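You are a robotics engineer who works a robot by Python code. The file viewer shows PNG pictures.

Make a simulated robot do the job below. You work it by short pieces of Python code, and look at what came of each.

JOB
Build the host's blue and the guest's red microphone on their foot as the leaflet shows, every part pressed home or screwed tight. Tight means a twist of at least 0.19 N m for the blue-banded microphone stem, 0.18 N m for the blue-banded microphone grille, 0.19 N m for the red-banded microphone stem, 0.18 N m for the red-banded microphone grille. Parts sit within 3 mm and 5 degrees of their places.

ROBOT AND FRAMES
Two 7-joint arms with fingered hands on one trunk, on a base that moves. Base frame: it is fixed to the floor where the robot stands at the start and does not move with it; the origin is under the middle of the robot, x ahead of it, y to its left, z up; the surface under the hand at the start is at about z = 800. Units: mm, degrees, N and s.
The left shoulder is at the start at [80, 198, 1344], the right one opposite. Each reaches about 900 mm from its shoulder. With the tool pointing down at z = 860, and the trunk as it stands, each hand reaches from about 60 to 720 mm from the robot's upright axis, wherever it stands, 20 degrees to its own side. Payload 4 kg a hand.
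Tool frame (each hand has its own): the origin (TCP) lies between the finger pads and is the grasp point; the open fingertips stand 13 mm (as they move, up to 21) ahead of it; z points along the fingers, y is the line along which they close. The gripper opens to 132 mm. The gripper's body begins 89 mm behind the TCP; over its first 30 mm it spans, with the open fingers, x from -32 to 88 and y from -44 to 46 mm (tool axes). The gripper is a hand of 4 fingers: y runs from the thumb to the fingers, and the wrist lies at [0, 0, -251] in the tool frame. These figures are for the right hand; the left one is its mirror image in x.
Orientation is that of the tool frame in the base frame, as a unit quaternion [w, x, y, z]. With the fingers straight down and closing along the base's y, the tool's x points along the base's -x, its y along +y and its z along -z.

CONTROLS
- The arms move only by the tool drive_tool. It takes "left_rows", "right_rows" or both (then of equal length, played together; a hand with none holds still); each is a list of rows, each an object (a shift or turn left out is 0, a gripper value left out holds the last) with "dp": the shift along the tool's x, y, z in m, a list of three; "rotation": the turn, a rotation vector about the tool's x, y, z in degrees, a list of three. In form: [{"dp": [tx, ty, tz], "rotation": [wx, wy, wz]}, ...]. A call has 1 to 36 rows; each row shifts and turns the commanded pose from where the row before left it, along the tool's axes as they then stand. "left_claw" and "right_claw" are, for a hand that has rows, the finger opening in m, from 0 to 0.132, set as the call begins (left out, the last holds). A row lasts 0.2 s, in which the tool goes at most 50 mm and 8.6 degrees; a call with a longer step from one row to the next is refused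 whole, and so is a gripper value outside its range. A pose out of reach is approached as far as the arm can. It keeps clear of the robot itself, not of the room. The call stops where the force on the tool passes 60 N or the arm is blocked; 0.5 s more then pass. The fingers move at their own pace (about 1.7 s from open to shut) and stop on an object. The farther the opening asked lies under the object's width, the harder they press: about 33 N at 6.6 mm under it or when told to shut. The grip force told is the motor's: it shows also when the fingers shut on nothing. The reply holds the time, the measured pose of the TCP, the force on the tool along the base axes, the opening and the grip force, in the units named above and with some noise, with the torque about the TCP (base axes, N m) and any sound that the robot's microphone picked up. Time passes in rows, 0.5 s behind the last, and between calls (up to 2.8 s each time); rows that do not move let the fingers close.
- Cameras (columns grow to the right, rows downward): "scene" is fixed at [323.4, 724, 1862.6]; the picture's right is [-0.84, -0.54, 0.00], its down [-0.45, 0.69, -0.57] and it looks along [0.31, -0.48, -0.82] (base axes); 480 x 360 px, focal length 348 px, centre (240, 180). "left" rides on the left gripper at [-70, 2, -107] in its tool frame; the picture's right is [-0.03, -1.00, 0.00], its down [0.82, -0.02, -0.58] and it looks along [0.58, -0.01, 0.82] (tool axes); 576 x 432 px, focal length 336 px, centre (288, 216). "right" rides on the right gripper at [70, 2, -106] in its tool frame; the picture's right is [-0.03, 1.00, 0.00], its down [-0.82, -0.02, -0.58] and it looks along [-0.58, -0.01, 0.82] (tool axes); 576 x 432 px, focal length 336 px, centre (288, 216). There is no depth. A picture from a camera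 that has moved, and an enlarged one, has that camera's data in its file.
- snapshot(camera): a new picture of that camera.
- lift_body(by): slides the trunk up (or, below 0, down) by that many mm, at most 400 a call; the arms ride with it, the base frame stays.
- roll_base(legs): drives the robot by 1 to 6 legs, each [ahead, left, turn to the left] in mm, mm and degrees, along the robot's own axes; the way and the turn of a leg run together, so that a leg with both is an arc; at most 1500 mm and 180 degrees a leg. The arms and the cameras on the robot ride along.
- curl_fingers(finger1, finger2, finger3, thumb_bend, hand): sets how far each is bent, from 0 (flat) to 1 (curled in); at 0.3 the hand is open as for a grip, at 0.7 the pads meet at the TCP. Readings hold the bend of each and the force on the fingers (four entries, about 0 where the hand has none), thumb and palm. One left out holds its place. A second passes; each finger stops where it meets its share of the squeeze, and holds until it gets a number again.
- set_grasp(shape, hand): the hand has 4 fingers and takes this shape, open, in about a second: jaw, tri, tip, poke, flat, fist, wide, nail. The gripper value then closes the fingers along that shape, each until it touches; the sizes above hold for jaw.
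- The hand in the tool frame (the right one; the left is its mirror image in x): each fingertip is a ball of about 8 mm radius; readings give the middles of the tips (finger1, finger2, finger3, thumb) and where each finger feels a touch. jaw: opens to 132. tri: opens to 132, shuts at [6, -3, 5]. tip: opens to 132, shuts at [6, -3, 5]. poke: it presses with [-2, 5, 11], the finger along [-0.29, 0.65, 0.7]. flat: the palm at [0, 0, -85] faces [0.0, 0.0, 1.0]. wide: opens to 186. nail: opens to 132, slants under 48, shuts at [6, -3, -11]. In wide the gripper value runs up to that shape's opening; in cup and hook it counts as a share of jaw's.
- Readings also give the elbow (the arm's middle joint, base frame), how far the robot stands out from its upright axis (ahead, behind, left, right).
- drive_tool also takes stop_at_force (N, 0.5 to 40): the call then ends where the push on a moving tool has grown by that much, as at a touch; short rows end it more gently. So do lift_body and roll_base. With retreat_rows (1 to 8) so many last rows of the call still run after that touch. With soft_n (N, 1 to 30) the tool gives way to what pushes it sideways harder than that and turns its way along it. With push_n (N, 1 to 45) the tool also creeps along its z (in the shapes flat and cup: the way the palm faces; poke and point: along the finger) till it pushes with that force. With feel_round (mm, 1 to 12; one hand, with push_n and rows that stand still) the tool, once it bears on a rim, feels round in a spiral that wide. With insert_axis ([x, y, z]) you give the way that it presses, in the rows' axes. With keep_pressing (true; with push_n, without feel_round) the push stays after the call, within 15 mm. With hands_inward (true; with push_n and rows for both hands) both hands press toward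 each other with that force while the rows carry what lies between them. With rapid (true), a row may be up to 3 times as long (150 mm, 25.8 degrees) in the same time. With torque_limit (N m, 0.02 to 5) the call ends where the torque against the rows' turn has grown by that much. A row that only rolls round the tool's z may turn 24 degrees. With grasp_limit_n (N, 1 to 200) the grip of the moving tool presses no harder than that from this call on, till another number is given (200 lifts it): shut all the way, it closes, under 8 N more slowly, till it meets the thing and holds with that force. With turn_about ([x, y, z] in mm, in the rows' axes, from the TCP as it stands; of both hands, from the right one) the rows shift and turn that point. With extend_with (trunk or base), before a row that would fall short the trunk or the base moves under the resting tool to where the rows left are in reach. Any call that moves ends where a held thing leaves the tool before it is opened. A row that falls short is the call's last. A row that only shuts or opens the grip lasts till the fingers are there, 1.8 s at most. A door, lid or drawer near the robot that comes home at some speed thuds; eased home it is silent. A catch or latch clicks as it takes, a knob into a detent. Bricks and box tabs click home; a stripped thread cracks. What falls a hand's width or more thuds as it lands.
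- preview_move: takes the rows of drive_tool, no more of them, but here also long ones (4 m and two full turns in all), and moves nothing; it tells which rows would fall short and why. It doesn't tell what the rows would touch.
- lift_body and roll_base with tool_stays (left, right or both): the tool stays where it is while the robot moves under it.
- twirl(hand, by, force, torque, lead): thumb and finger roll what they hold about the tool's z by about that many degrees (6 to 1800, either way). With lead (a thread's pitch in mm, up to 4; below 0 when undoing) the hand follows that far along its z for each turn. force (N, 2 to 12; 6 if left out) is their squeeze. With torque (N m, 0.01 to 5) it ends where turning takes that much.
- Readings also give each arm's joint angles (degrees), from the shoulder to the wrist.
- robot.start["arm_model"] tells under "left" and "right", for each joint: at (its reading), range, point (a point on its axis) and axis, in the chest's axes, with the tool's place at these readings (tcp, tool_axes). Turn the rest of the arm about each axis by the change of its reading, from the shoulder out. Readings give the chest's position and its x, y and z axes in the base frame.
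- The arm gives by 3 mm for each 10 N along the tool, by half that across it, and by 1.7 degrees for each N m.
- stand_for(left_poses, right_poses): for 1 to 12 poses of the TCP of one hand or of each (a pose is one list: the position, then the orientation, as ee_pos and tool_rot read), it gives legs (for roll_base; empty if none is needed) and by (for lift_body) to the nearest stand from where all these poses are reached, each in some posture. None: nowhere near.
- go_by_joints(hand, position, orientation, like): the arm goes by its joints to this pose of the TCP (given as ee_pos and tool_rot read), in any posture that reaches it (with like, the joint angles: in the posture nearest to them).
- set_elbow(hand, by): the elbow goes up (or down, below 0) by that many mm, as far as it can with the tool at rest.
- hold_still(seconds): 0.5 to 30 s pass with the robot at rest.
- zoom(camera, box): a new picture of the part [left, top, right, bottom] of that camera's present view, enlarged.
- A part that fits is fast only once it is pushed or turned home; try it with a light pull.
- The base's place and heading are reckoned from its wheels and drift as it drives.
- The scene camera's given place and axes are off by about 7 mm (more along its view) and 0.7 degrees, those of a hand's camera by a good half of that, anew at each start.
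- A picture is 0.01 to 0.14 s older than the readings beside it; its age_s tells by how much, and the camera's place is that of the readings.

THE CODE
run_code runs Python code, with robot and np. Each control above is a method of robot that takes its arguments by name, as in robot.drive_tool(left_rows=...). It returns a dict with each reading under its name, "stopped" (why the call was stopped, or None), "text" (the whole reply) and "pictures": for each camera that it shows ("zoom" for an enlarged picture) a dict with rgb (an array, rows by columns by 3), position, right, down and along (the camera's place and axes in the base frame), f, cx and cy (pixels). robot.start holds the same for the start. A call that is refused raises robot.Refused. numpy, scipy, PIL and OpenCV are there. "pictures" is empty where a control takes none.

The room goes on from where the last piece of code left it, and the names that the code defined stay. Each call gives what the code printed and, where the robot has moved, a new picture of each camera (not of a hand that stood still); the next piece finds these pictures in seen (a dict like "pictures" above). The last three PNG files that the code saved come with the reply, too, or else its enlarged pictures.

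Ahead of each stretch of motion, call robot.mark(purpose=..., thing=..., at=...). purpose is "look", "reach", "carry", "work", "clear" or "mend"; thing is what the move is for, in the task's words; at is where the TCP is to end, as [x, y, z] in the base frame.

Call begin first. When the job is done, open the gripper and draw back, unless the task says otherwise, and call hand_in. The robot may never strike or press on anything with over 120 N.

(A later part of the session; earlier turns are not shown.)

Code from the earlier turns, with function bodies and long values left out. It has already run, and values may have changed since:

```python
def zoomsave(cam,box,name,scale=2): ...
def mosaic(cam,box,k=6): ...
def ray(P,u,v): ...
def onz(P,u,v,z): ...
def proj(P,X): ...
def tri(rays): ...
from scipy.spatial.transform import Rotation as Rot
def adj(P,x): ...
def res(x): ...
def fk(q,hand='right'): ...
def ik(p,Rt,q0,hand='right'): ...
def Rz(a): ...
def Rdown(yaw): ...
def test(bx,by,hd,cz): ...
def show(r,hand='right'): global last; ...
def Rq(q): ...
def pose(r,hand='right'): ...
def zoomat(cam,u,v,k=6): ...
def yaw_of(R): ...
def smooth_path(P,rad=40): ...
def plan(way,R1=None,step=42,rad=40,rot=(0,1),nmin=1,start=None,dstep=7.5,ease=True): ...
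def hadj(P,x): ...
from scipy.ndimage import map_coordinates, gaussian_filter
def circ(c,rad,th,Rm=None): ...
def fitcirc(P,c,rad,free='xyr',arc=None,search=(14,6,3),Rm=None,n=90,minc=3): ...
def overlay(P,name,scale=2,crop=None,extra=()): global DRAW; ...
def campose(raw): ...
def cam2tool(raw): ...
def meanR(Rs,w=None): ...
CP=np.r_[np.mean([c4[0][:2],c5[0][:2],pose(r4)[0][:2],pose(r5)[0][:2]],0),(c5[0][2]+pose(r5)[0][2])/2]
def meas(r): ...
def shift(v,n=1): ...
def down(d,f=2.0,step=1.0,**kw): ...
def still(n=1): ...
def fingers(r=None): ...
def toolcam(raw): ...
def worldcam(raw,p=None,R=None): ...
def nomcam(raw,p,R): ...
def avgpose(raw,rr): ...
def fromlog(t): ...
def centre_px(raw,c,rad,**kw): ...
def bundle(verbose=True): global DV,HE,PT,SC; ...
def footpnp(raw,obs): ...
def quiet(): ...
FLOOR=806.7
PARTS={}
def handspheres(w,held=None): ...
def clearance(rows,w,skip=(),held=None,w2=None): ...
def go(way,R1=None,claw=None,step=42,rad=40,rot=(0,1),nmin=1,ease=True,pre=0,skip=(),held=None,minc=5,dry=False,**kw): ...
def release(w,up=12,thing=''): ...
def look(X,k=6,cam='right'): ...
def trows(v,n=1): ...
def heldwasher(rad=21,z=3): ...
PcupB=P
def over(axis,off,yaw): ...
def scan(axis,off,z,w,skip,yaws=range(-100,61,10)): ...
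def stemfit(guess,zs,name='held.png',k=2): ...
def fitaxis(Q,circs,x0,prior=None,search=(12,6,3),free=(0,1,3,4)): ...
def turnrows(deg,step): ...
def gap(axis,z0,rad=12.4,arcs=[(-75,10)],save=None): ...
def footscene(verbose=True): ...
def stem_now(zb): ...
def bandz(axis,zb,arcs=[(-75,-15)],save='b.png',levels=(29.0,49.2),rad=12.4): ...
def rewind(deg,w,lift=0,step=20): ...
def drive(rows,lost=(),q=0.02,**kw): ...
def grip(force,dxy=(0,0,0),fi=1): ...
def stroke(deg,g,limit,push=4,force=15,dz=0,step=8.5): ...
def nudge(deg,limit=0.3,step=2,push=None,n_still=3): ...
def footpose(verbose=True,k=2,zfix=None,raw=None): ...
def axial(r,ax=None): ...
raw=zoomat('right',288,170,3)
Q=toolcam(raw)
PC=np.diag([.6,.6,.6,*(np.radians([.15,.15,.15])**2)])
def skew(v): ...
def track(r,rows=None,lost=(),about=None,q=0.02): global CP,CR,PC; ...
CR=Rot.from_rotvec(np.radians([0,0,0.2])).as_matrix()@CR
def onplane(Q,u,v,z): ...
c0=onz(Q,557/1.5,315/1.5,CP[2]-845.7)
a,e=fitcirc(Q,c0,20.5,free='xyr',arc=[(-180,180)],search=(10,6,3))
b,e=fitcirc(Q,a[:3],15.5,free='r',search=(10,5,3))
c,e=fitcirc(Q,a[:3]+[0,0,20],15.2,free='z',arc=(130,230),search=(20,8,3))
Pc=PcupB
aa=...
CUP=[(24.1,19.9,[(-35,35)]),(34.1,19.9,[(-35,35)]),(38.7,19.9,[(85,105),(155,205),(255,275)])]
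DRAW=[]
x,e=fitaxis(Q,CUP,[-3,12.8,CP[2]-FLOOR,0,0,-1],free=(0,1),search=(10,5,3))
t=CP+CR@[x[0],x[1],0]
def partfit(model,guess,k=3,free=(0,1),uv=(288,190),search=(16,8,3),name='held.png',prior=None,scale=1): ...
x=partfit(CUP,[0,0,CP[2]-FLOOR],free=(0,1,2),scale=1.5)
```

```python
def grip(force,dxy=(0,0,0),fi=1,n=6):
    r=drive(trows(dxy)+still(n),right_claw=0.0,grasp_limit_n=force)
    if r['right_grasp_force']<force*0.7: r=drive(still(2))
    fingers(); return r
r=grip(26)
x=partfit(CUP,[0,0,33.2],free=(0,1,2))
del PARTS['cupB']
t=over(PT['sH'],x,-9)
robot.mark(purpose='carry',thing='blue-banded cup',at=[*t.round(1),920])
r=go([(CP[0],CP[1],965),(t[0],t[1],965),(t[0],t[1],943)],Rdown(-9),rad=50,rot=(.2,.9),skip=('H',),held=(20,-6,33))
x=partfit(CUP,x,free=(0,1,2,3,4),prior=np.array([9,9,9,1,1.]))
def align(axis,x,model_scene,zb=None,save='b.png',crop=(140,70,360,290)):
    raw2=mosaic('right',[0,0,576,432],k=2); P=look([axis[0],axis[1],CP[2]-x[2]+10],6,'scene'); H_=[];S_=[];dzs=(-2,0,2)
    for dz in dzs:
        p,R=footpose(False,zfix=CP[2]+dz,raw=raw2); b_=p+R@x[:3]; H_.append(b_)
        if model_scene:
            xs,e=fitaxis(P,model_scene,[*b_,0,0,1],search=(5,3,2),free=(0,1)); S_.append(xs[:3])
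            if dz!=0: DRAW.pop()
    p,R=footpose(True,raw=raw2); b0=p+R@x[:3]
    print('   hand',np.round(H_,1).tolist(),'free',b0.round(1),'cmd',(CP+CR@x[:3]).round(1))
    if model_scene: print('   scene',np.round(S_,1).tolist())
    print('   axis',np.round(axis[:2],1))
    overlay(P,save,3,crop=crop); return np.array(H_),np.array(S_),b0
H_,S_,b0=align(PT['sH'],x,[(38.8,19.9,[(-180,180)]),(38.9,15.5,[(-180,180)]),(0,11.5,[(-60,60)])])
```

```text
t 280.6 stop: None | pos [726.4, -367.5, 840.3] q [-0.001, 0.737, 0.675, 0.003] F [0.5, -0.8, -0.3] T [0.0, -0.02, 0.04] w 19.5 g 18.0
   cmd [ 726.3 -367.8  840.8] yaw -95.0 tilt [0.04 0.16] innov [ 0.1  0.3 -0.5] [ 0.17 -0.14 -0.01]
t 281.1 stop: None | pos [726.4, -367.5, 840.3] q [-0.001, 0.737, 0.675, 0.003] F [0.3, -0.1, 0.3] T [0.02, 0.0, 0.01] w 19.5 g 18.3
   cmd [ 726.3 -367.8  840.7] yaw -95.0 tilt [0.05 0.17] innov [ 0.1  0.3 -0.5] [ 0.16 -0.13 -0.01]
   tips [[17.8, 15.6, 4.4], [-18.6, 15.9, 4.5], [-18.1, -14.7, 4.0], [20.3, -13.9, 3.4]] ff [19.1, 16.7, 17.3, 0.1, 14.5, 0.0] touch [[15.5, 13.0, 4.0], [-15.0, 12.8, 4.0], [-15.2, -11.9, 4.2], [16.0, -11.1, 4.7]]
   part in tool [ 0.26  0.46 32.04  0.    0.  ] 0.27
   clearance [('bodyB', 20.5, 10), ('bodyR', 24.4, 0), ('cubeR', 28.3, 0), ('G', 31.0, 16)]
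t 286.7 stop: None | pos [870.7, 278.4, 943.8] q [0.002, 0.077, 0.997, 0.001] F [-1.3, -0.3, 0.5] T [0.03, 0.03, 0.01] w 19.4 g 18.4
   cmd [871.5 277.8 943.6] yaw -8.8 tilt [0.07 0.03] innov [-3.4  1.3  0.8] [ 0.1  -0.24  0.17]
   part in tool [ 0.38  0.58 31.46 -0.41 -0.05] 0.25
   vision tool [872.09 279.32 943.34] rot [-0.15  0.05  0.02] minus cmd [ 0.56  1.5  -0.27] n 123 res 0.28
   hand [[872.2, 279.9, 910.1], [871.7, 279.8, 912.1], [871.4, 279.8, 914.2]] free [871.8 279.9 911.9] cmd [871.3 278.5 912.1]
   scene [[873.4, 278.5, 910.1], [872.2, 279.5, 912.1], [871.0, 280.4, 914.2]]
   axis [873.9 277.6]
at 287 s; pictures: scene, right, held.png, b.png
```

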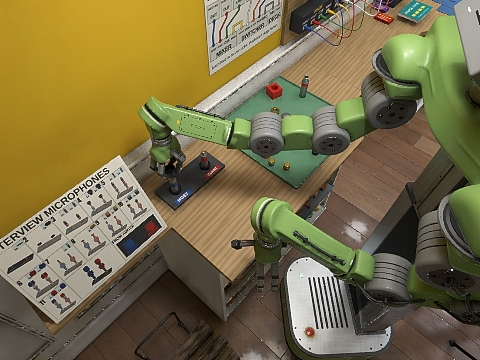

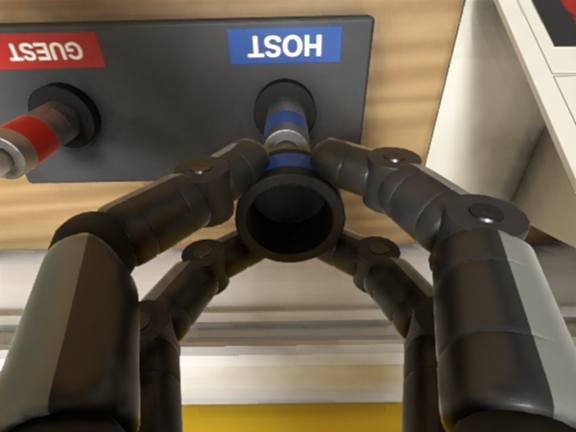

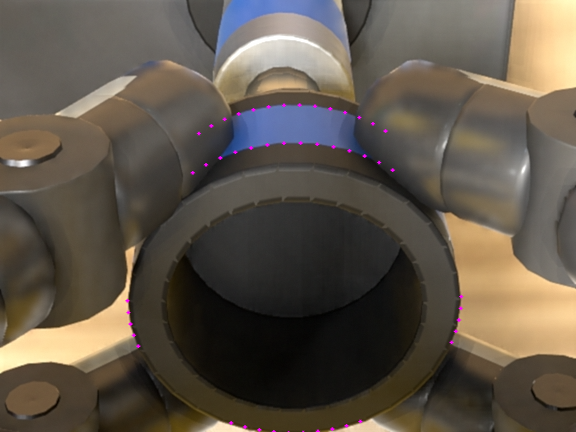

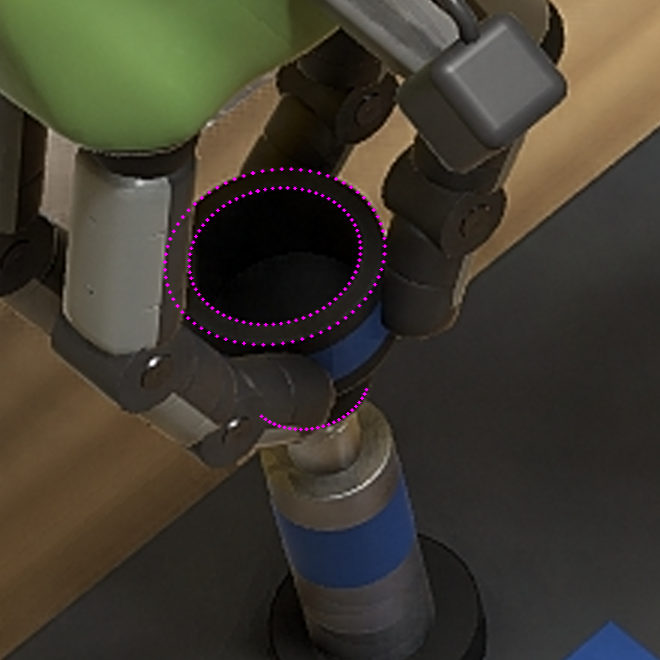

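```python
z0=CP[2]
rows=shift([2.2,-2.1,-4])+shift([0,0,-4],1)+shift([0,0,-20],12)
r=drive(rows,lost='z',stop_at_force=5); fingers(); print('sank',z0-CP[2],'bottom',CP[2]-31.5)
x=partfit(CUP,x,free=(0,1,2,3,4),prior=np.array([9,9,9,1,1.]))
P=look([*PT['sH'][:2],900],6,'scene'); overlay(P,'b.png',3,crop=(140,70,360,290))
```

```text
t 290.2 stop: stopped in row 14 (right hand): the force on the tool changed by as much as was asked; the commanded pose now lies on the row's line, as far along as the tool got | pos [875.1, 276.3, 920.2] q [0.001, 0.077, 0.997, 0.002] F [-1.2, 0.9, 0.4] T [0.0, 0.05, 0.01] w 19.4 g 25.8
   cmd [874.3 275.8 920.2] yaw -8.8 tilt [0.08 0.05] innov [1.4 0.6 4.6] [ 0.19 -0.06 -0.03]
   tips [[17.8, 15.6, 4.4], [-18.6, 15.9, 4.5], [-18.1, -14.7, 4.0], [18.8, -14.1, 4.3]] ff [29.3, 29.1, 28.9, 0.0, 29.8, 0.0] touch [[15.1, 13.1, 5.5], [-15.4, 13.9, 5.2], [-14.7, -11.7, 6.7], [16.0, -11.3, 4.0]]
sank 23.410564891487866 bottom 888.699403373436
   part in tool [ 0.44  0.53 31.36 -0.57  0.07] 0.23
at 290 s; pictures: scene, right, held.png, b.png
```

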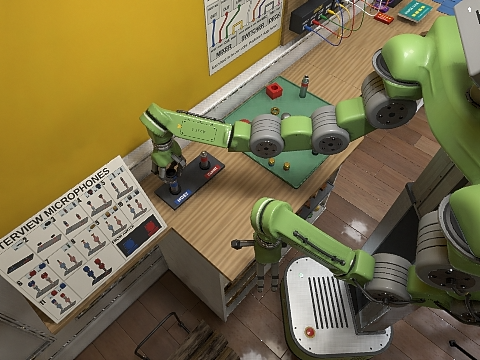

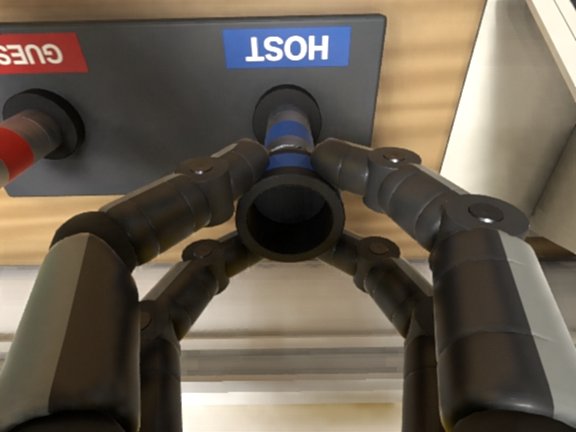

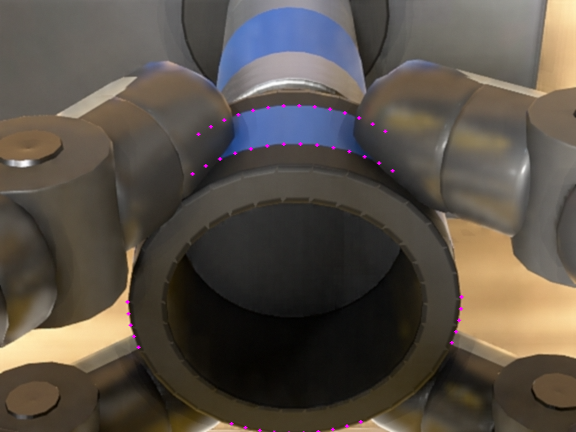

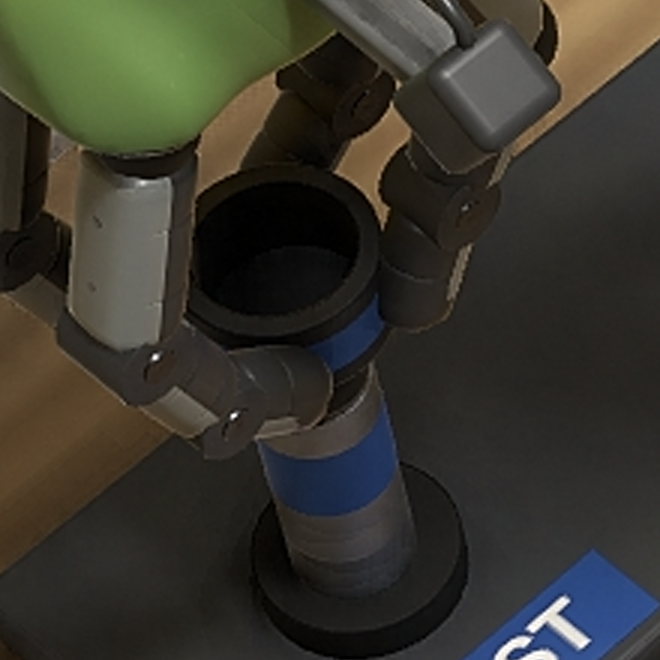

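```python
def zscene(axis,model,z0,save='b.png',crop=(140,70,360,290),free=(2,)):
    P=look([axis[0],axis[1],z0+12],6,'scene')
    xs,e=fitaxis(P,model,[axis[0],axis[1],z0,0,0,1],search=(5,3,2),free=free)
    if save: overlay(P,save,3,crop=crop)
    return xs.round(2),round(e,2)
CUPS=[(38.8,19.9,[(-30,180)]),(38.9,15.5,[(-180,180)])]
print(zscene(PT['sH'],CUPS,888))
robot.mark(purpose='work',thing='blue-banded cup',at=[874,276,918])
r=drive(still(8),lost='z',push_n=25); fingers(); print(r.get('right_mean force')); print(r['text'].split('\n')[-1])
print(zscene(PT['sH'],CUPS,887))
x=partfit(CUP,x,free=(0,1,2,3,4),prior=np.array([9,9,9,1,1.]))
```

```text
(array([873.93, 277.62, 888.57,   0.  ,   0.  ]), 0.26)
t 292.0 stop: None | pos [874.7, 277.2, 917.5] q [0.006, 0.076, 0.997, 0.005] F [-5.9, -2.0, 24.4] T [0.05, 0.12, 0.07] w 20.0 g 26.7
   cmd [874.6 276.  911.8] yaw -8.9 tilt [0.22 0.08] innov [ 1.3  1.6 -8.4] [ 0.38 -0.85  0.01]
   !! heard: snap
   tips [[17.8, 15.6, 4.4], [-18.0, 14.9, 3.3], [-18.1, -14.7, 4.0], [20.3, -13.9, 3.5]] ff [35.9, 28.4, 33.1, 0.1, 28.8, 0.0] touch [[15.1, 12.2, 7.1], [-15.7, 11.7, 4.7], [-15.0, -11.4, 6.6], [17.4, -11.0, 2.9]]
[-5.75, -1.3, 19.07]
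heard: snap
(array([873.93, 277.62, 886.93,   0.  ,   0.  ]), 0.25)
   part in tool [ 0.76  0.14 30.74 -1.03  0.23] 0.22
at 292 s; pictures: scene, left, b.png, held.png
```

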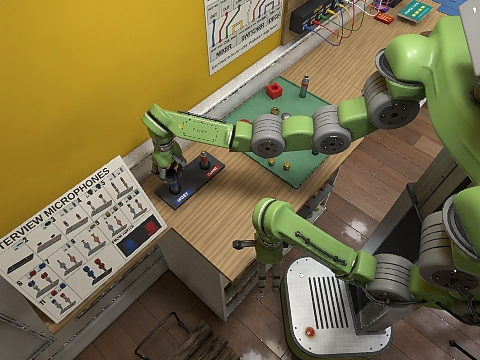

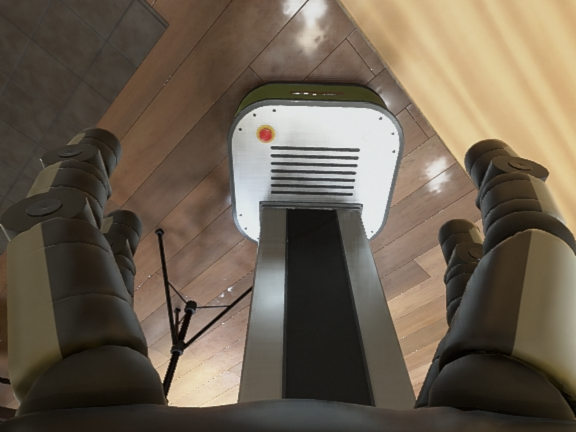

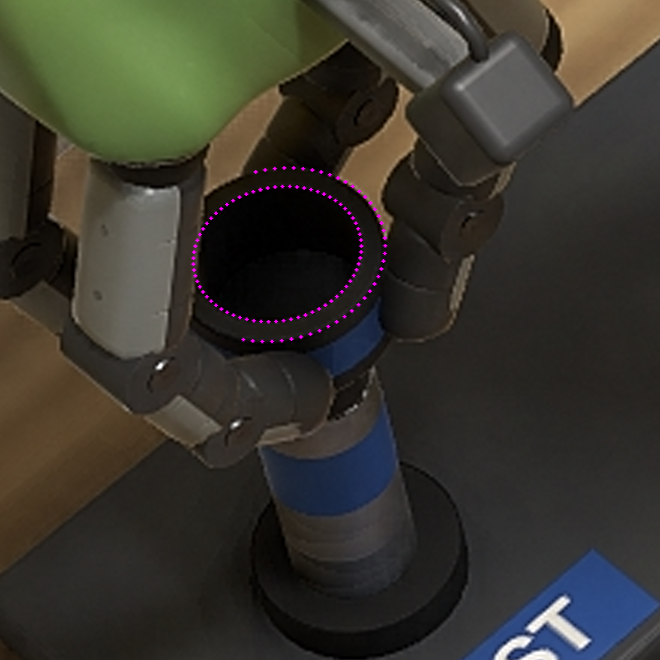

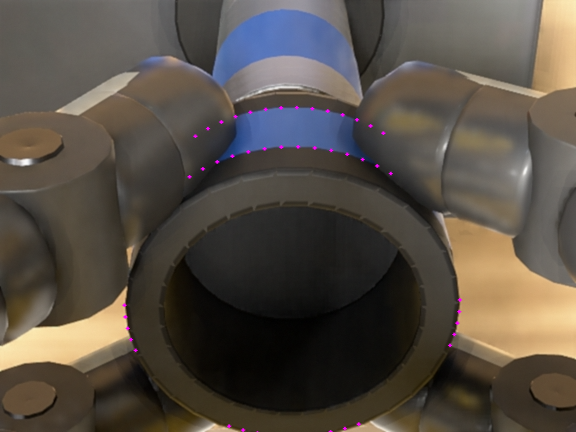

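```python
r=drive(shift([0,0,10],4)+still(2),lost='z'); print(r.get('right_mean force'))
print(zscene(PT['sH'],CUPS,887,save=None)); quiet()
```

```text
t 293.3 stop: None | pos [874.8, 277.2, 917.7] q [0.004, 0.075, 0.997, 0.004] F [-4.5, -0.4, 8.8] T [0.02, 0.03, 0.05] w 19.9 g 25.8
   cmd [874.8 276.2 915.1] yaw -8.9 tilt [0.25 0.11] innov [ 1.   1.2 -6.7] [ 0.34 -0.28  0.26]
[-5.21, -0.55, 8.66]
(array([873.93, 277.62, 886.97,   0.  ,   0.  ]), 0.25)
at 293 s; pictures: scene, q.png
```

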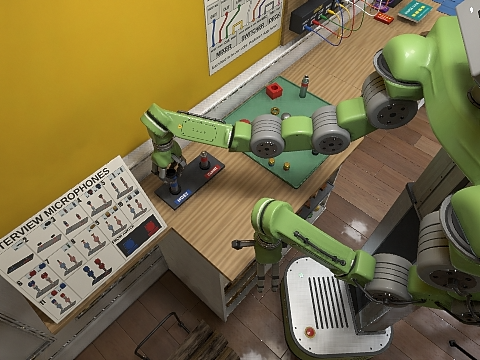

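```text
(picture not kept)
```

```python
import inspect
COMP=np.array([.25,.25,.6])
def track(r,rows=None,lost=(),about=None,q=0.02):
    global CP,CR,PC
    p0=CP.copy(); ang=0
    for row in rows or []:
        rv=np.radians(row.get('rotation',[0,0,0])); ang+=np.degrees(np.linalg.norm(rv))
        Rn=CR@Rot.from_rotvec(rv).as_matrix()
        a=np.zeros(3) if about is None else np.array(about,float)
        CP=CP+CR@(a+np.array(row.get('dp',[0,0,0]))*1000)-Rn@a; CR=Rn
    dp=CP-p0; A=np.eye(6); A[:3,3:]=-skew(dp); PC=A@PC@A.T+np.diag([.01]*3+[np.radians(.01)**2]*3)
    p,R,n=meas(r); F=np.array(r.get('right_mean force',r['right_ft_force'])); Tq=np.array(r['right_wrist_torque'])
    loaded=np.linalg.norm(F)>2.5
    if loaded: p=p-np.array(r['right_ft_force'])*COMP
    if np.linalg.norm(Tq)>0.1: R=Rot.from_rotvec(-np.radians(3*Tq)).as_matrix()@R
    inn=np.r_[p-CP,Rot.from_matrix(R@CR.T).as_rotvec()]
    def reset(i,v): PC[i,:]=0;PC[:,i]=0;PC[i,i]=v
    for k in lost:
        if k=='r':
            for i in(3,4,5): reset(i,10)
        else: reset('xyz'.index(k),1e4)
    for k in range(3):
        if abs(inn[k])>4*np.sqrt(PC[k,k]+1): reset(k,1e4)
    if np.degrees(np.linalg.norm(inn[3:]))>2.5:
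        for i in(3,4,5): reset(i,10)
    fresh=np.linalg.norm(dp)>15 or ang>15 or len(lost)>0
    N=np.diag([1.,1,1.3,*(np.radians([.2,.2,.35])**2)])*(1 if fresh else 6)*(8 if loaded else 1)
    K=PC@np.linalg.inv(PC+N); d=K@inn; PC=(np.eye(6)-K)@PC
    CP=CP+d[:3]; CR=Rot.from_rotvec(d[3:]).as_matrix()@CR
    print('   cmd',CP.round(1),'yaw',round(yaw_of(CR),1),'tilt',np.degrees(CR[:2,2]).round(2),'innov',inn[:3].round(1),np.degrees(inn[3:]).round(2))
CR=Rot.from_rotvec(np.radians([-0.05,0.17,0])).as_matrix()@CR
r=drive(shift([0,0,8],3)+still(2),lost='z'); print(r.get('right_mean force'))
print(zscene(PT['sH'],CUPS,887,save=None)); footscene(); quiet()
```

```text
t 294.4 stop: None | pos [874.0, 275.5, 918.3] q [0.002, 0.074, 0.997, 0.003] F [-1.2, 2.2, -4.6] T [0.09, -0.04, 0.05] w 19.6 g 25.9
   cmd [874.7 276.2 921.1] yaw -8.9 tilt [0.08 0.06] innov [-0.5 -1.3 -2. ] [-0.01 -0.05  0.23]
[-1.94, 2.71, -3.88]
(array([873.93, 277.62, 887.06,   0.  ,   0.  ]), 0.24)
   foot shift [0.   0.13 0.  ] n 112 res 0.52 H [873.9 277.7 838.2] G [850.7 129.3 838.3]
at 294 s; pictures: scene, q.png
```

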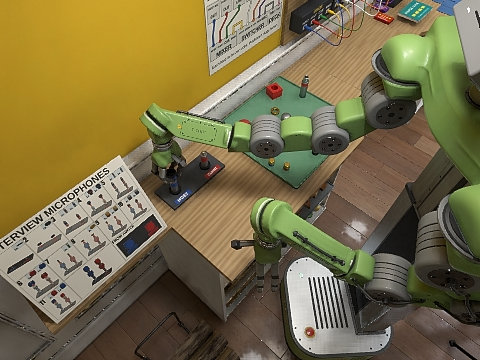

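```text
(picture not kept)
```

```python
PARTS['H']=[*PT['sH'][:2],20,926]
robot.mark(purpose='clear',thing='blue-banded cup',at=[874,276,950])
r=drive(still(2),right_claw=0.043)
t=PARTS['cupR']
robot.mark(purpose='reach',thing='red-banded cup',at=[t[0],t[1],841])
r=go([(CP[0],CP[1],956),(t[0],t[1],948),(t[0],t[1],880)],Rdown(-50),rad=[20,60],rot=(.15,.85),skip=('H','cupR'))
def autocentre(model,zb,guess=(0,0),span=14,k=3,uv=(288,170),name='held.png',free=(0,1)):
    "coarse search, then fit"
    raw=zoomat('right',*uv,k); Q=toolcam(raw); img=gaussian_filter(raw['rgb'].astype(float),(1.5,1.5,0))
    gy,gx=np.gradient(img,axis=(0,1)); G=np.sqrt((gx**2+gy**2).sum(2)); G=np.sqrt(G); best=(-1,)
    pts_=np.concatenate([circ([0,0,zb-h],rr,np.radians(np.linspace(a0,a1,12))) for h,rr,arcs in model for a0,a1 in arcs])
    for dx in np.arange(-span,span+.1,.5):
        for dy in np.arange(-span,span+.1,.5):
            u=proj(Q,pts_+[guess[0]+dx,guess[1]+dy,0]); s_=map_coordinates(G,[u[:,1],u[:,0]],order=1).mean()
            if s_>best[0]: best=(s_,guess[0]+dx,guess[1]+dy)
    x,e=fitaxis(Q,model,[best[1],best[2],zb,0,0,-1],free=free,search=(6,3,2)); overlay(Q,name,1); print('   part in tool',x.round(2),round(e,2)); return x
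x=autocentre(CUP,CP[2]-FLOOR)
```

```text
t 296.9 stop: None | pos [873.6, 276.2, 919.3] q [0.002, 0.075, 0.997, 0.003] F [-1.1, -0.3, 0.9] T [-0.04, -0.01, -0.02] w 43.2 g 0.1
   cmd [874.7 276.2 920.1] yaw -8.9 tilt [0.09 0.07] innov [-1.1  0.  -1.8] [ 0.26 -0.17  0.27]
   clearance [('bodyB', 34.4, 11), ('G', 41.3, 4), ('foamB', 51.6, 21), ('ringA', 70.1, 21)]
t 301.7 stop: None | pos [530.2, -395.2, 880.9] q [-0.002, 0.42, 0.907, 0.001] F [-0.4, 1.3, -0.5] T [0.04, 0.0, 0.03] w 42.7 g 0.1
   cmd [ 530.4 -392.8  880.7] yaw -49.9 tilt [-0.03  0.01] innov [ 0.2 -3.1  0.9] [0.2  0.16 0.31]
   part in tool [ 2.1   1.88 74.    0.    0.  ] 0.24
at 302 s; pictures: scene, right, held.png
```

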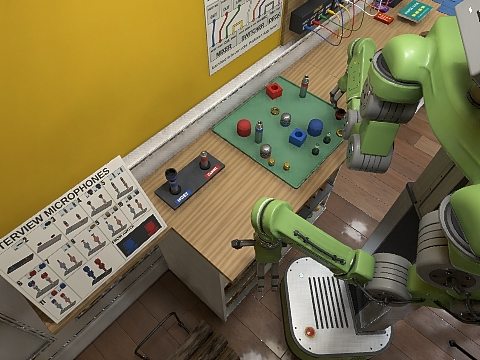

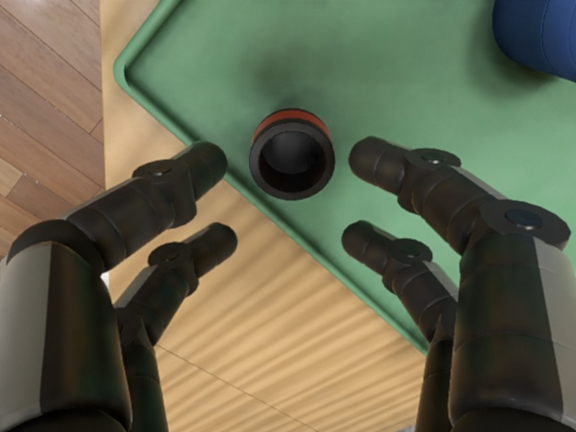

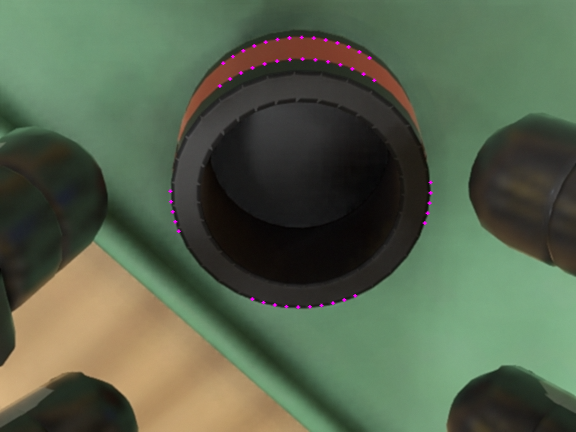

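```python
t=CP+CR@[x[0]*.8,x[1]*.8,0]
r=go([(t[0],t[1],864),(t[0],t[1],841)],Rdown(-50),rad=10,step=18,skip=('cupR',))
x=partfit(CUP,[0,0,CP[2]-FLOOR],free=(0,1,2))
assert np.hypot(x[0],x[1])<3
r=grip(26,[x[0]*.7,x[1]*.7,0])
x=partfit(CUP,[0,0,x[2]-1],free=(0,1,2))
del PARTS['cupR']
t=over(PT['sG'],x,-9)
robot.mark(purpose='carry',thing='red-banded cup',at=[*t.round(1),920])
r=go([(CP[0],CP[1],960),(t[0],t[1],962),(t[0],t[1],942)],Rdown(-9),rad=[70,25],rot=(.2,.9),skip=('G',),held=(20,-6,33))
x=partfit(CUP,x,free=(0,1,2,3,4),prior=np.array([9,9,9,1,1.]))
H_,S_,b0=align(PT['sG'],x,[(38.8,19.9,[(-30,180)]),(38.9,15.5,[(-180,180)])])
```

```text
clearance [('foamB', 39.0, 2), ('ringA', 46.8, 2), ('cellA', 83.4, 2), ('bodyR', 124.4, 0)]
t 303.5 stop: None | pos [531.0, -391.0, 839.4] q [-0.002, 0.42, 0.907, 0.0] F [0.2, 0.3, 0.9] T [0.01, 0.0, 0.03] w 42.7 g 0.1
   cmd [ 530.6 -390.7  840.3] yaw -50.0 tilt [-0.02  0.01] innov [ 0.5 -0.5 -1.6] [0.1  0.21 0.31]
   part in tool [-3.000e-02 -5.600e-01  3.199e+01  0.000e+00  0.000e+00] 0.19
t 305.6 stop: None | pos [531.1, -391.0, 839.8] q [-0.002, 0.42, 0.907, 0.0] F [0.0, 0.4, 0.2] T [0.01, 0.0, -0.04] w 19.8 g 25.9
   cmd [ 530.4 -390.9  840.3] yaw -50.0 tilt [-0.02  0.02] innov [ 0.7 -0.1 -0.5] [0.08 0.19 0.29]
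   tips [[17.4, 15.7, 3.7], [-17.6, 15.3, 3.8], [-17.5, -15.3, 4.1], [18.9, -12.1, 2.6]] ff [27.5, 22.8, 25.7, 0.0, 20.2, 0.0] touch [[15.1, 13.2, 4.2], [-15.1, 12.3, 8.1], [-15.2, -10.4, 5.0], [16.6, -11.0, 2.5]]
   part in tool [ 0.17  0.71 31.63  0.    0.  ] 0.76
   clearance [('bodyB', 16.5, 12), ('foamB', 43.8, 0), ('ringA', 46.5, 0), ('grilleR', 65.6, 12)]
t 307.9 stop: None | pos [633.6, -225.8, 959.0] q [0.002, 0.327, 0.945, 0.0] F [-0.8, -0.3, -1.0] T [0.01, 0.0, 0.0] w 19.7 g 25.8
   cmd [ 633.6 -225.8  959. ] yaw -38.2 tilt [ 0.22 -0.07] innov [-217.2 -354.2   17. ] [-2.000e-02 -2.300e-01 -2.917e+01]
   !! right hand out of reach, approached as far as the arm can: row 9 (row 9: joint 3, 6 at its end (1 is at the shoulder); short by 31.0 mm and 2.0 degrees)
   part in tool [ 1.44 -0.27 31.06 -1.71  1.79] 0.48
numpy/_core/fromnumeric.py:3860: RuntimeWarning: Mean of empty slice.
  return _methods._mean(a, axis=axis, dtype=dtype,
numpy/_core/_methods.py:144: RuntimeWarning: invalid value encountered in scalar divide
  ret = ret.dtype.type(ret / rcount)
   vision tool [ 633.62 -225.76  959.  ] rot [0. 0. 0.] minus cmd [0. 0. 0.] n 0 res nan
   hand [[632.4, -225.1, 925.9], [632.4, -225.1, 927.9], [632.4, -225.1, 929.9]] free [ 632.4 -225.1  927.9] cmd [ 632.4 -225.1  927.9]
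   scene [[632.9, -225.5, 925.9], [632.2, -224.7, 927.9], [632.6, -225.5, 929.9]]
   axis [850.7 129.2]
at 308 s; pictures: scene, right, held.png, b.png
```

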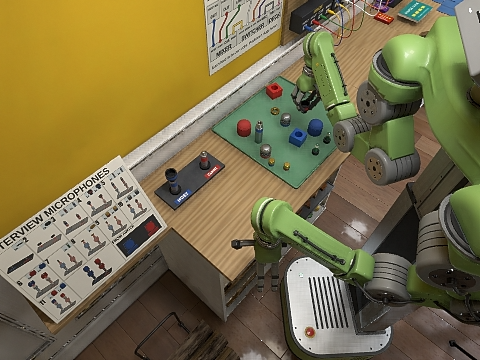

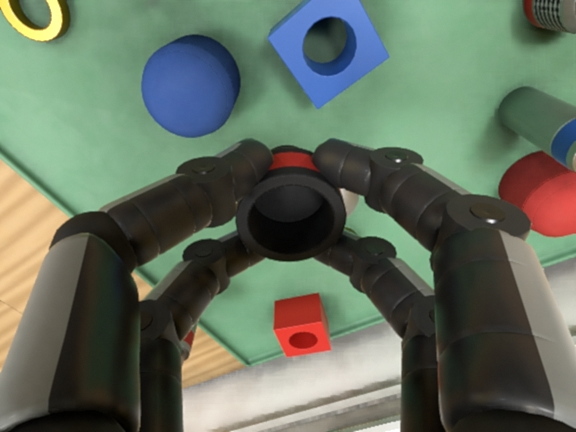

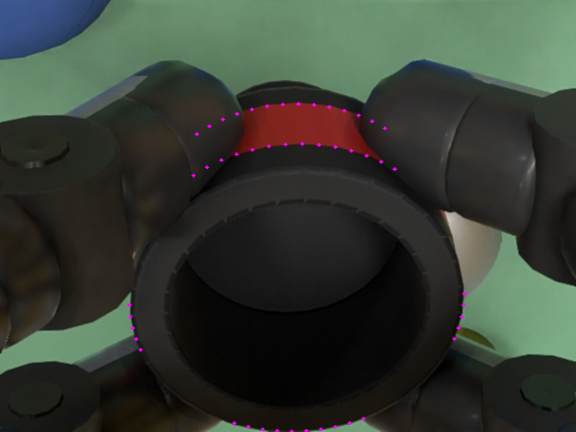

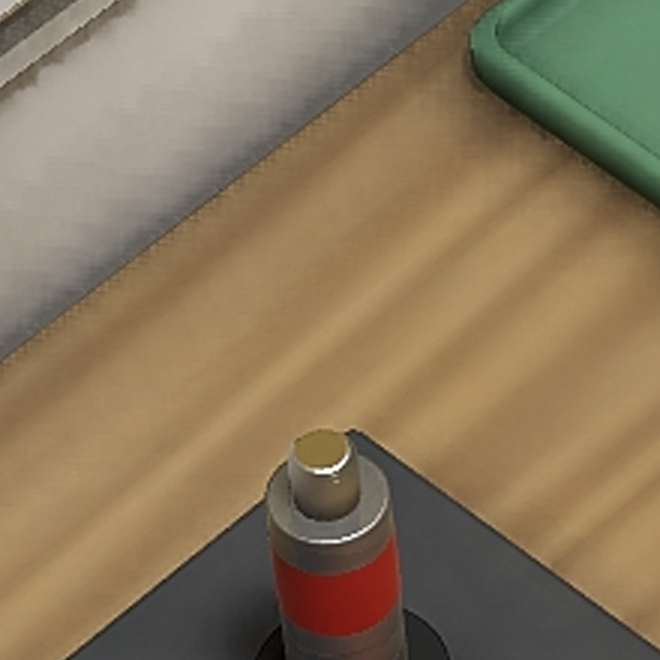

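```python
print(last['right_joint angles'],last['chest position'])
from scipy.optimize import minimize
ZT=[]
for hor in range(220,641,30):
    def cons(q3):
        q=np.array([0,*q3,0,0,0.]); P_=fk(q)[2]; w=P_[5]; fa=(P_[5]-P_[4]); fa/=np.linalg.norm(fa)
        return np.hypot(w[0]-78,w[1]+197),w[2],np.degrees(np.arcsin(fa[2]))
    s=minimize(lambda q:-cons(q)[1],[0,70,50],bounds=[(-64,122),(-24,92),(5,145)],constraints=[{'type':'eq','fun':lambda q:cons(q)[0]-hor},{'type':'ineq','fun':lambda q:26.5-cons(q)[2]}],method='SLSQP')
    ZT.append((hor,-s.fun-251)); print(hor,round(-s.fun-251),s.x.round(0))
ZT=np.array(ZT)
```

```text
[73.6, -37.1, 95.7, 60.0, 105.3, 164.5, 15.5] [180.1, 102.3, 1288.1]
220 -372 [-64.  80. 100.]
250 -352 [-64.  92.  88.]
280 -355 [-55.  92.  80.]
310 -355 [-47.  92.  72.]
340 -349 [-39.  92.  63.]
370 -339 [-30.  92.  55.]
400 -324 [-21.  92.  45.]
430 -301 [-11.  92.  35.]
460 -267 [ 2. 92. 23.]
490 -209 [20. 91.  5.]
520 -195 [31. 80.  5.]
550 -171 [44. 67.  5.]
580 -132 [61. 50.  5.]
610 -35 [109. -12.  19.]
640 -155 [ 98. -12.  19.]
at 308 s; pictures: none, as the robot has not moved
```

```python
def headroom(rows):
    ch=np.array(last['chest position']); sh=ch+Rz(35.6)@[78,-197,0]
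    p,R=CP.copy(),CR.copy(); m=1e9; far=0
    for row in rows:
        p=p+R@np.array(row.get('dp',[0,0,0]))*1000; R=R@Rot.from_rotvec(np.radians(row.get('rotation',[0,0,0]))).as_matrix()
        hor=np.hypot(*(p-sh)[:2]); m=min(m,ch[2]+np.interp(hor,ZT[:13,0],ZT[:13,1])+20-p[2]); far=max(far,np.linalg.norm(p+[0,0,251]-sh))
    print('   headroom',round(m),'far',round(far)); return m
def go(way,R1=None,claw=None,step=42,rad=40,rot=(0,1),nmin=1,ease=True,pre=0,skip=(),held=None,minc=5,minh=3,dry=False,dstep=7.5,**kw):
    rows=still(pre)+plan(way,R1,step,rad,rot,nmin,start=(CP,CR),ease=ease,dstep=dstep)
    pv=robot.preview_move(right_rows=rows)['text']
    c=clearance(rows,last['right_width'] if last['right_width']>15 else 20,skip,held,claw); h=headroom(rows)
    if 'every row is in reach' not in pv: raise RuntimeError('PREVIEW '+pv)
    if dry: return rows
    if c<minc or h<minh: raise RuntimeError('too close')
    if claw is not None: kw['right_claw']=claw/1000
    r=drive(rows,**kw)
    if 'out of reach' in r['text'] or (r['stopped'] and 'stop_at_force' not in kw): raise RuntimeError('stopped')
    return r
# the commanded pose may differ from the measured one after the short row
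PC=np.diag([4,4,4,*(np.radians([.3,.3,.4])**2)])
t=over(PT['sG'],[0.4,0.3],-9)
r=go([(800,-190,958),(t[0],t[1],958),(t[0],t[1],943)],Rdown(-9),rad=[110,20],rot=(.1,.9),skip=('G',),held=(20,-6,33),minh=0)
x=partfit(CUP,[0.3,0.3,31.5],free=(0,1,2,3,4),prior=np.array([9,9,1,1,1.]))
H_,S_,b0=align(PT['sG'],x,[(38.8,19.9,[(-30,180)]),(38.9,15.5,[(-180,180)])])
```

```text
clearance [('bodyB', 29.7, 6), ('foamR', 56.3, 7), ('foamB', 60.5, 0), ('grilleB', 62.8, 2)]
   headroom 5 far 521
t 311.2 stop: None | pos [851.7, 130.7, 941.1] q [0.001, 0.08, 0.997, -0.001] F [0.9, -0.7, -0.8] T [0.0, -0.04, 0.01] w 19.5 g 26.1
   cmd [851.6 130.3 941.4] yaw -9.0 tilt [ 0.05 -0.12] innov [ 0.6  1.9 -1.9] [-0.12 -0.11 -0.18]
   part in tool [ 1.3  -0.33 31.18 -1.89  1.51] 0.32
   vision tool [851.69 129.53 941.01] rot [ 0.15  0.   -0.06] minus cmd [ 0.08 -0.77 -0.41] n 122 res 0.28
   hand [[850.7, 129.3, 908.2], [850.3, 129.6, 910.2], [850.0, 129.7, 912.2]] free [850.4 129.4 909.8] cmd [850.3 130.1 910.2]
   scene [[853.3, 129.3, 908.2], [852.2, 130.6, 910.2], [851.2, 131.9, 912.2]]
   axis [850.7 129.2]
at 311 s; pictures: scene, right, held.png, b.png
```

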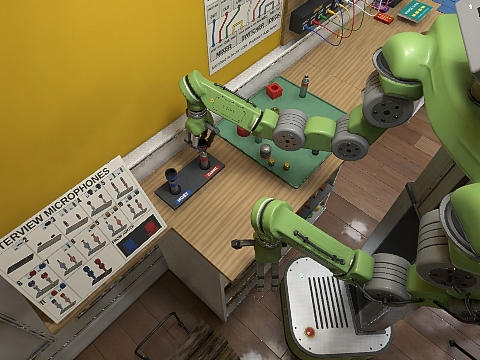

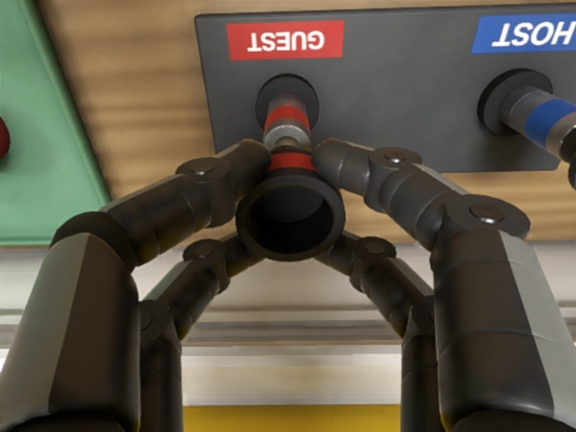

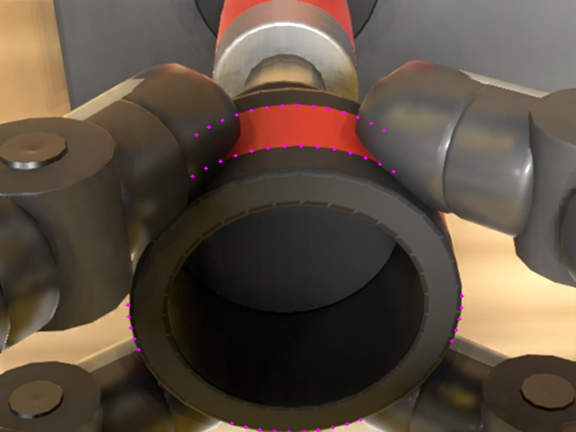

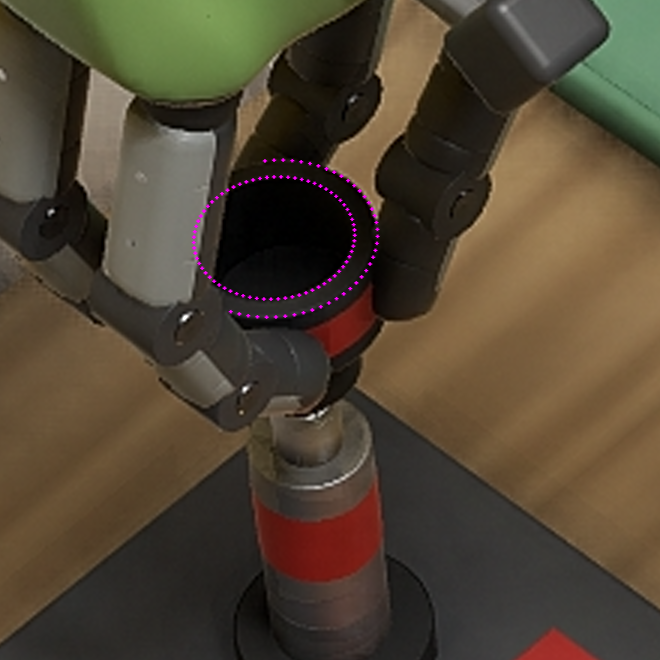

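```python
def upright(x,target_xy,bottom_now,dz,tilt_world,n=2):
    "rows that right the part (tilt_world deg) and put its bottom on target_xy, dz lower"
    w=np.radians([tilt_world[1],-tilt_world[0],0]); Rn=Rot.from_rotvec(w).as_matrix()@CR
    b=CP+CR@x[:3]; bn=b+np.r_[np.array(target_xy[:2])-bottom_now[:2],-dz]; pn=bn-Rn@x[:3]
    return plan([pn],Rn,start=(CP,CR),nmin=n,ease=False),Rn
def rowsdown(R,d,n): return [{'dp':(R.T@np.array([0,0,-d/n])/1000).tolist()} for i in range(n)]
rows,Rn=upright(x,PT['sG'],np.array([850.5,129.5]),5,(2.1,1.4))
z0=CP[2]
r=drive(rows+rowsdown(Rn,20,12),lost='z',stop_at_force=5); fingers(); print('sank',z0-CP[2])
zz=zscene(PT['sG'],CUPS,888.5); print(zz)
assert zz[0][2]<892
robot.mark(purpose='work',thing='red-banded cup',at=[851,129,918])
r=drive(still(7),lost='z',push_n=23); print(r.get('right_mean force'))
print(zscene(PT['sG'],CUPS,887))
```

```text
t 314.7 stop: stopped in row 14 (right hand): the force on the tool changed by as much as was asked; the commanded pose now lies on the row's line, as far along as the tool got | pos [850.4, 129.2, 917.8] q [0.021, 0.077, 0.997, 0.015] F [0.9, -0.2, 0.1] T [0.08, -0.01, -0.02] w 19.2 g 25.9
   cmd [850.4 129.2 917.8] yaw -8.9 tilt [2.53 1.53] innov [-0.3  0.   1.4] [ 0.24 -0.39  0.2 ]
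   !! heard: snap
   tips [[17.4, 15.7, 3.7], [-18.0, 13.8, 4.2], [-17.5, -15.3, 4.1], [18.7, -13.6, 2.7]] ff [30.7, 29.2, 34.8, 0.1, 29.3, 0.0] touch [[14.5, 12.6, 5.2], [-14.8, 12.0, 9.3], [-15.3, -12.3, 5.3], [16.1, -11.7, 4.3]]
sank 23.62096003801048
(array([850.7 , 129.16, 886.88,   0.  ,   0.  ]), 0.23)
t 316.3 stop: None | pos [851.3, 128.6, 918.5] q [0.027, 0.076, 0.997, 0.017] F [-2.1, -3.1, 22.0] T [0.07, -0.01, 0.1] w 19.2 g 25.9
   cmd [850.6 129.2 905.3] yaw -8.9 tilt [2.61 1.52] innov [  1.4   0.2 -12.5] [-0.04 -0.67 -0.19]
[-0.62, -2.44, 17.0]
(array([850.7 , 129.16, 886.85,   0.  ,   0.  ]), 0.25)
at 316 s; pictures: scene, right, b.png
```

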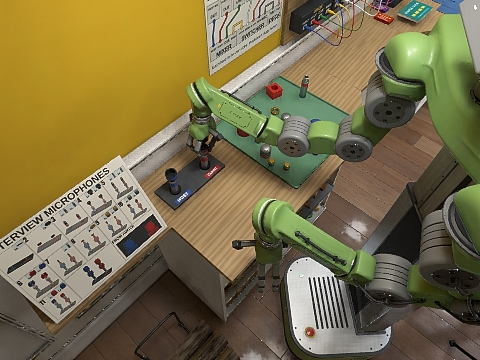

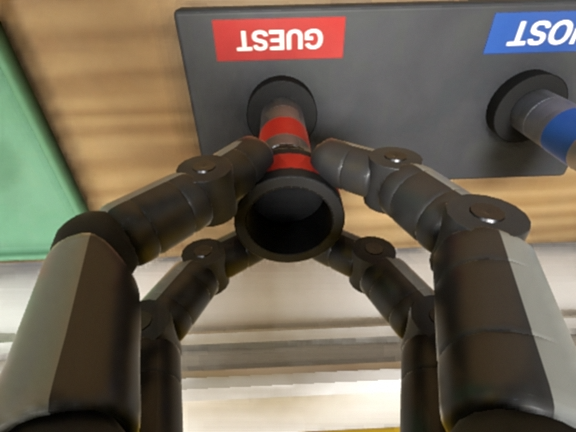

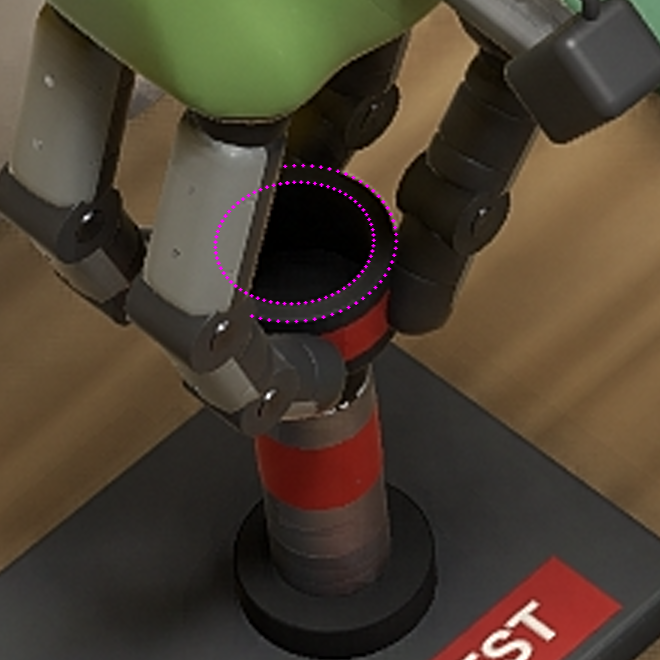

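```python
r=drive(shift([0,0,16],5)+still(2),lost='z'); print(r.get('right_mean force'))
print(zscene(PT['sG'],CUPS,887,save=None))
PARTS['G']=[*PT['sG'][:2],20,926]
scan(PARTS['bodyB'],(-18,0),876,44,('bodyB',),range(-60,61,10)); scan(PARTS['bodyR'],(-18,0),876,44,('bodyR',),range(-90,31,15))
P=look([*PARTS['bodyB'][:2],860],6,'scene'); overlay(P,'a.png',2)
```

```text
t 317.8 stop: None | pos [851.4, 128.3, 919.0] q [0.02, 0.076, 0.997, 0.015] F [3.1, 0.0, -3.6] T [0.11, -0.09, 0.09] w 19.0 g 26.0
   cmd [850.6 129.1 921.2] yaw -8.9 tilt [2.56 1.49] innov [ 0.1 -0.9 -0.2] [-0.32  0.46 -0.13]
[2.52, 0.2, -3.65]
(array([850.7 , 129.16, 886.84,   0.  ,   0.  ]), 0.24)
[(-60, 11, 'grilleR'), (-50, 17, 'grilleR'), (-40, 23, 'grilleR'), (-30, 20, 'grilleR'), (-20, 14, 'grilleR'), (-10, 10, 'grilleR'), (0, 8, 'grilleR'), (10, 9, 'grilleR'), (20, 12, 'grilleR'), (30, 16, 'grilleR'), (40, 21, 'grilleR'), (50, 20, 'foamR'), (60, 16, 'foamR')]
[(-90, 46, 'cubeR'), (-75, 52, 'cubeR'), (-60, 54, 'cubeR'), (-45, 56, 'cubeR'), (-30, 62, 'cubeR'), (-15, 69, 'cubeR'), (0, 77, 'cubeR'), (15, 85, 'cubeR'), (30, 91, 'cubeR')]
at 318 s; pictures: scene, left, a.png
```

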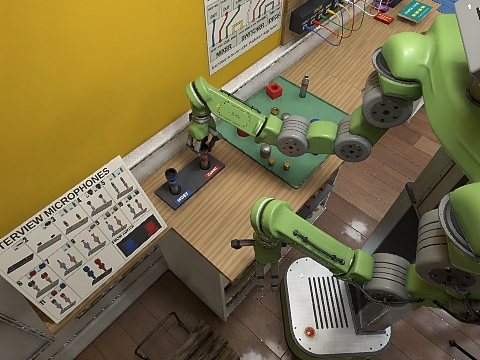

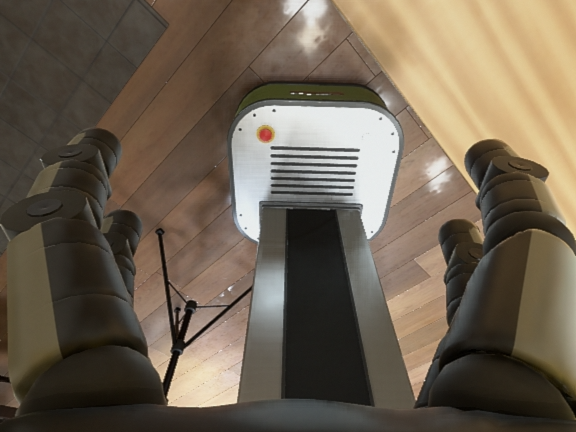

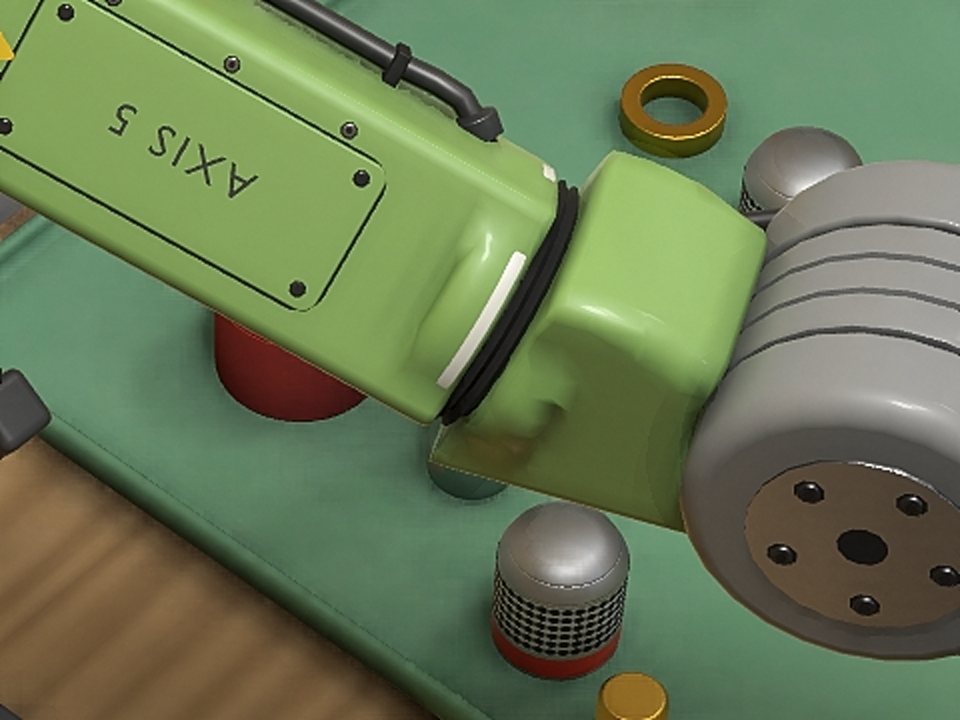

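```python
robot.mark(purpose='clear',thing='red-banded cup',at=[851,129,950])
r=drive(still(2),right_claw=0.045)
t=over(PARTS['bodyB'],(-18.3,0),-30)
robot.mark(purpose='reach',thing='blue-banded body',at=[*t.round(1),876])
r=go([(CP[0],CP[1],957),(t[0],t[1],950),(t[0],t[1],930)],Rdown(-30),rad=[20,20],rot=(.15,.85),skip=('G','bodyB'))
raw=zoomat('right',288,205,2); Q=toolcam(raw); zb=CP[2]-FLOOR
a,e=fitcirc(Q,[-18.3,0,zb],15,free='xy',arc=(-80,80),search=(16,6,3)); print('base',a.round(2),e)
a2,e=fitcirc(Q,a[:3],15,free='xyr',arc=(-85,85),search=(6,3)); print('base',a2.round(2),e)
for nm,h,rr,fr,arc in(('band low',66,15,'z',(-60,60)),('band top',79,15,'z',(-60,60)),('shoulder',85,15,'z',[(88,115),(245,272)]),('top',105,11.3,'zr',(90,270)),('bore',105,7.7,'r',(-180,180))):
    b,e=fitcirc(Q,[a[0],a[1],zb-h],rr,free=fr,arc=arc,search=(10,5,3)); print(nm,round(zb-b[2],2),b[3].round(2),round(e,2))
overlay(Q,'a.png',2)
```

```text
t 319.8 stop: None | pos [849.5, 127.7, 917.6] q [0.02, 0.076, 0.997, 0.015] F [0.0, 0.4, -0.3] T [-0.03, 0.01, -0.03] w 46.7 g 0.1
   cmd [850.5 129.  919.1] yaw -8.9 tilt [2.54 1.5 ] innov [-1.1 -1.4 -3.6] [0.04 0.14 0.15]
   clearance [('grilleR', 58.3, 8), ('foamR', 61.7, 8), ('H', 77.4, 0), ('wall', 102.7, 0)]
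   headroom 34 far 523
t 322.2 stop: None | pos [732.4, -87.8, 932.9] q [-0.001, 0.26, 0.965, -0.002] F [-0.8, 0.6, 0.5] T [0.0, -0.01, 0.0] w 46.7 g 0.0
   cmd [733.1 -86.7 932.4] yaw -30.1 tilt [-0.08 -0.1 ] innov [-1.6 -1.6  2.9] [-0.19  0.17 -0.16]
base [-19.66   1.86 125.67  15.  ] 0.12992316085197744
base [-19.9    1.83 125.67  15.2 ] 0.20583980323645368
band low 64.19 15.0 0.53
band top 83.53 15.0 0.78
shoulder 83.44 15.0 0.94
top 104.8 10.93 0.58
bore 105.0 7.35 1.86
at 322 s; pictures: scene, right, a.png
```

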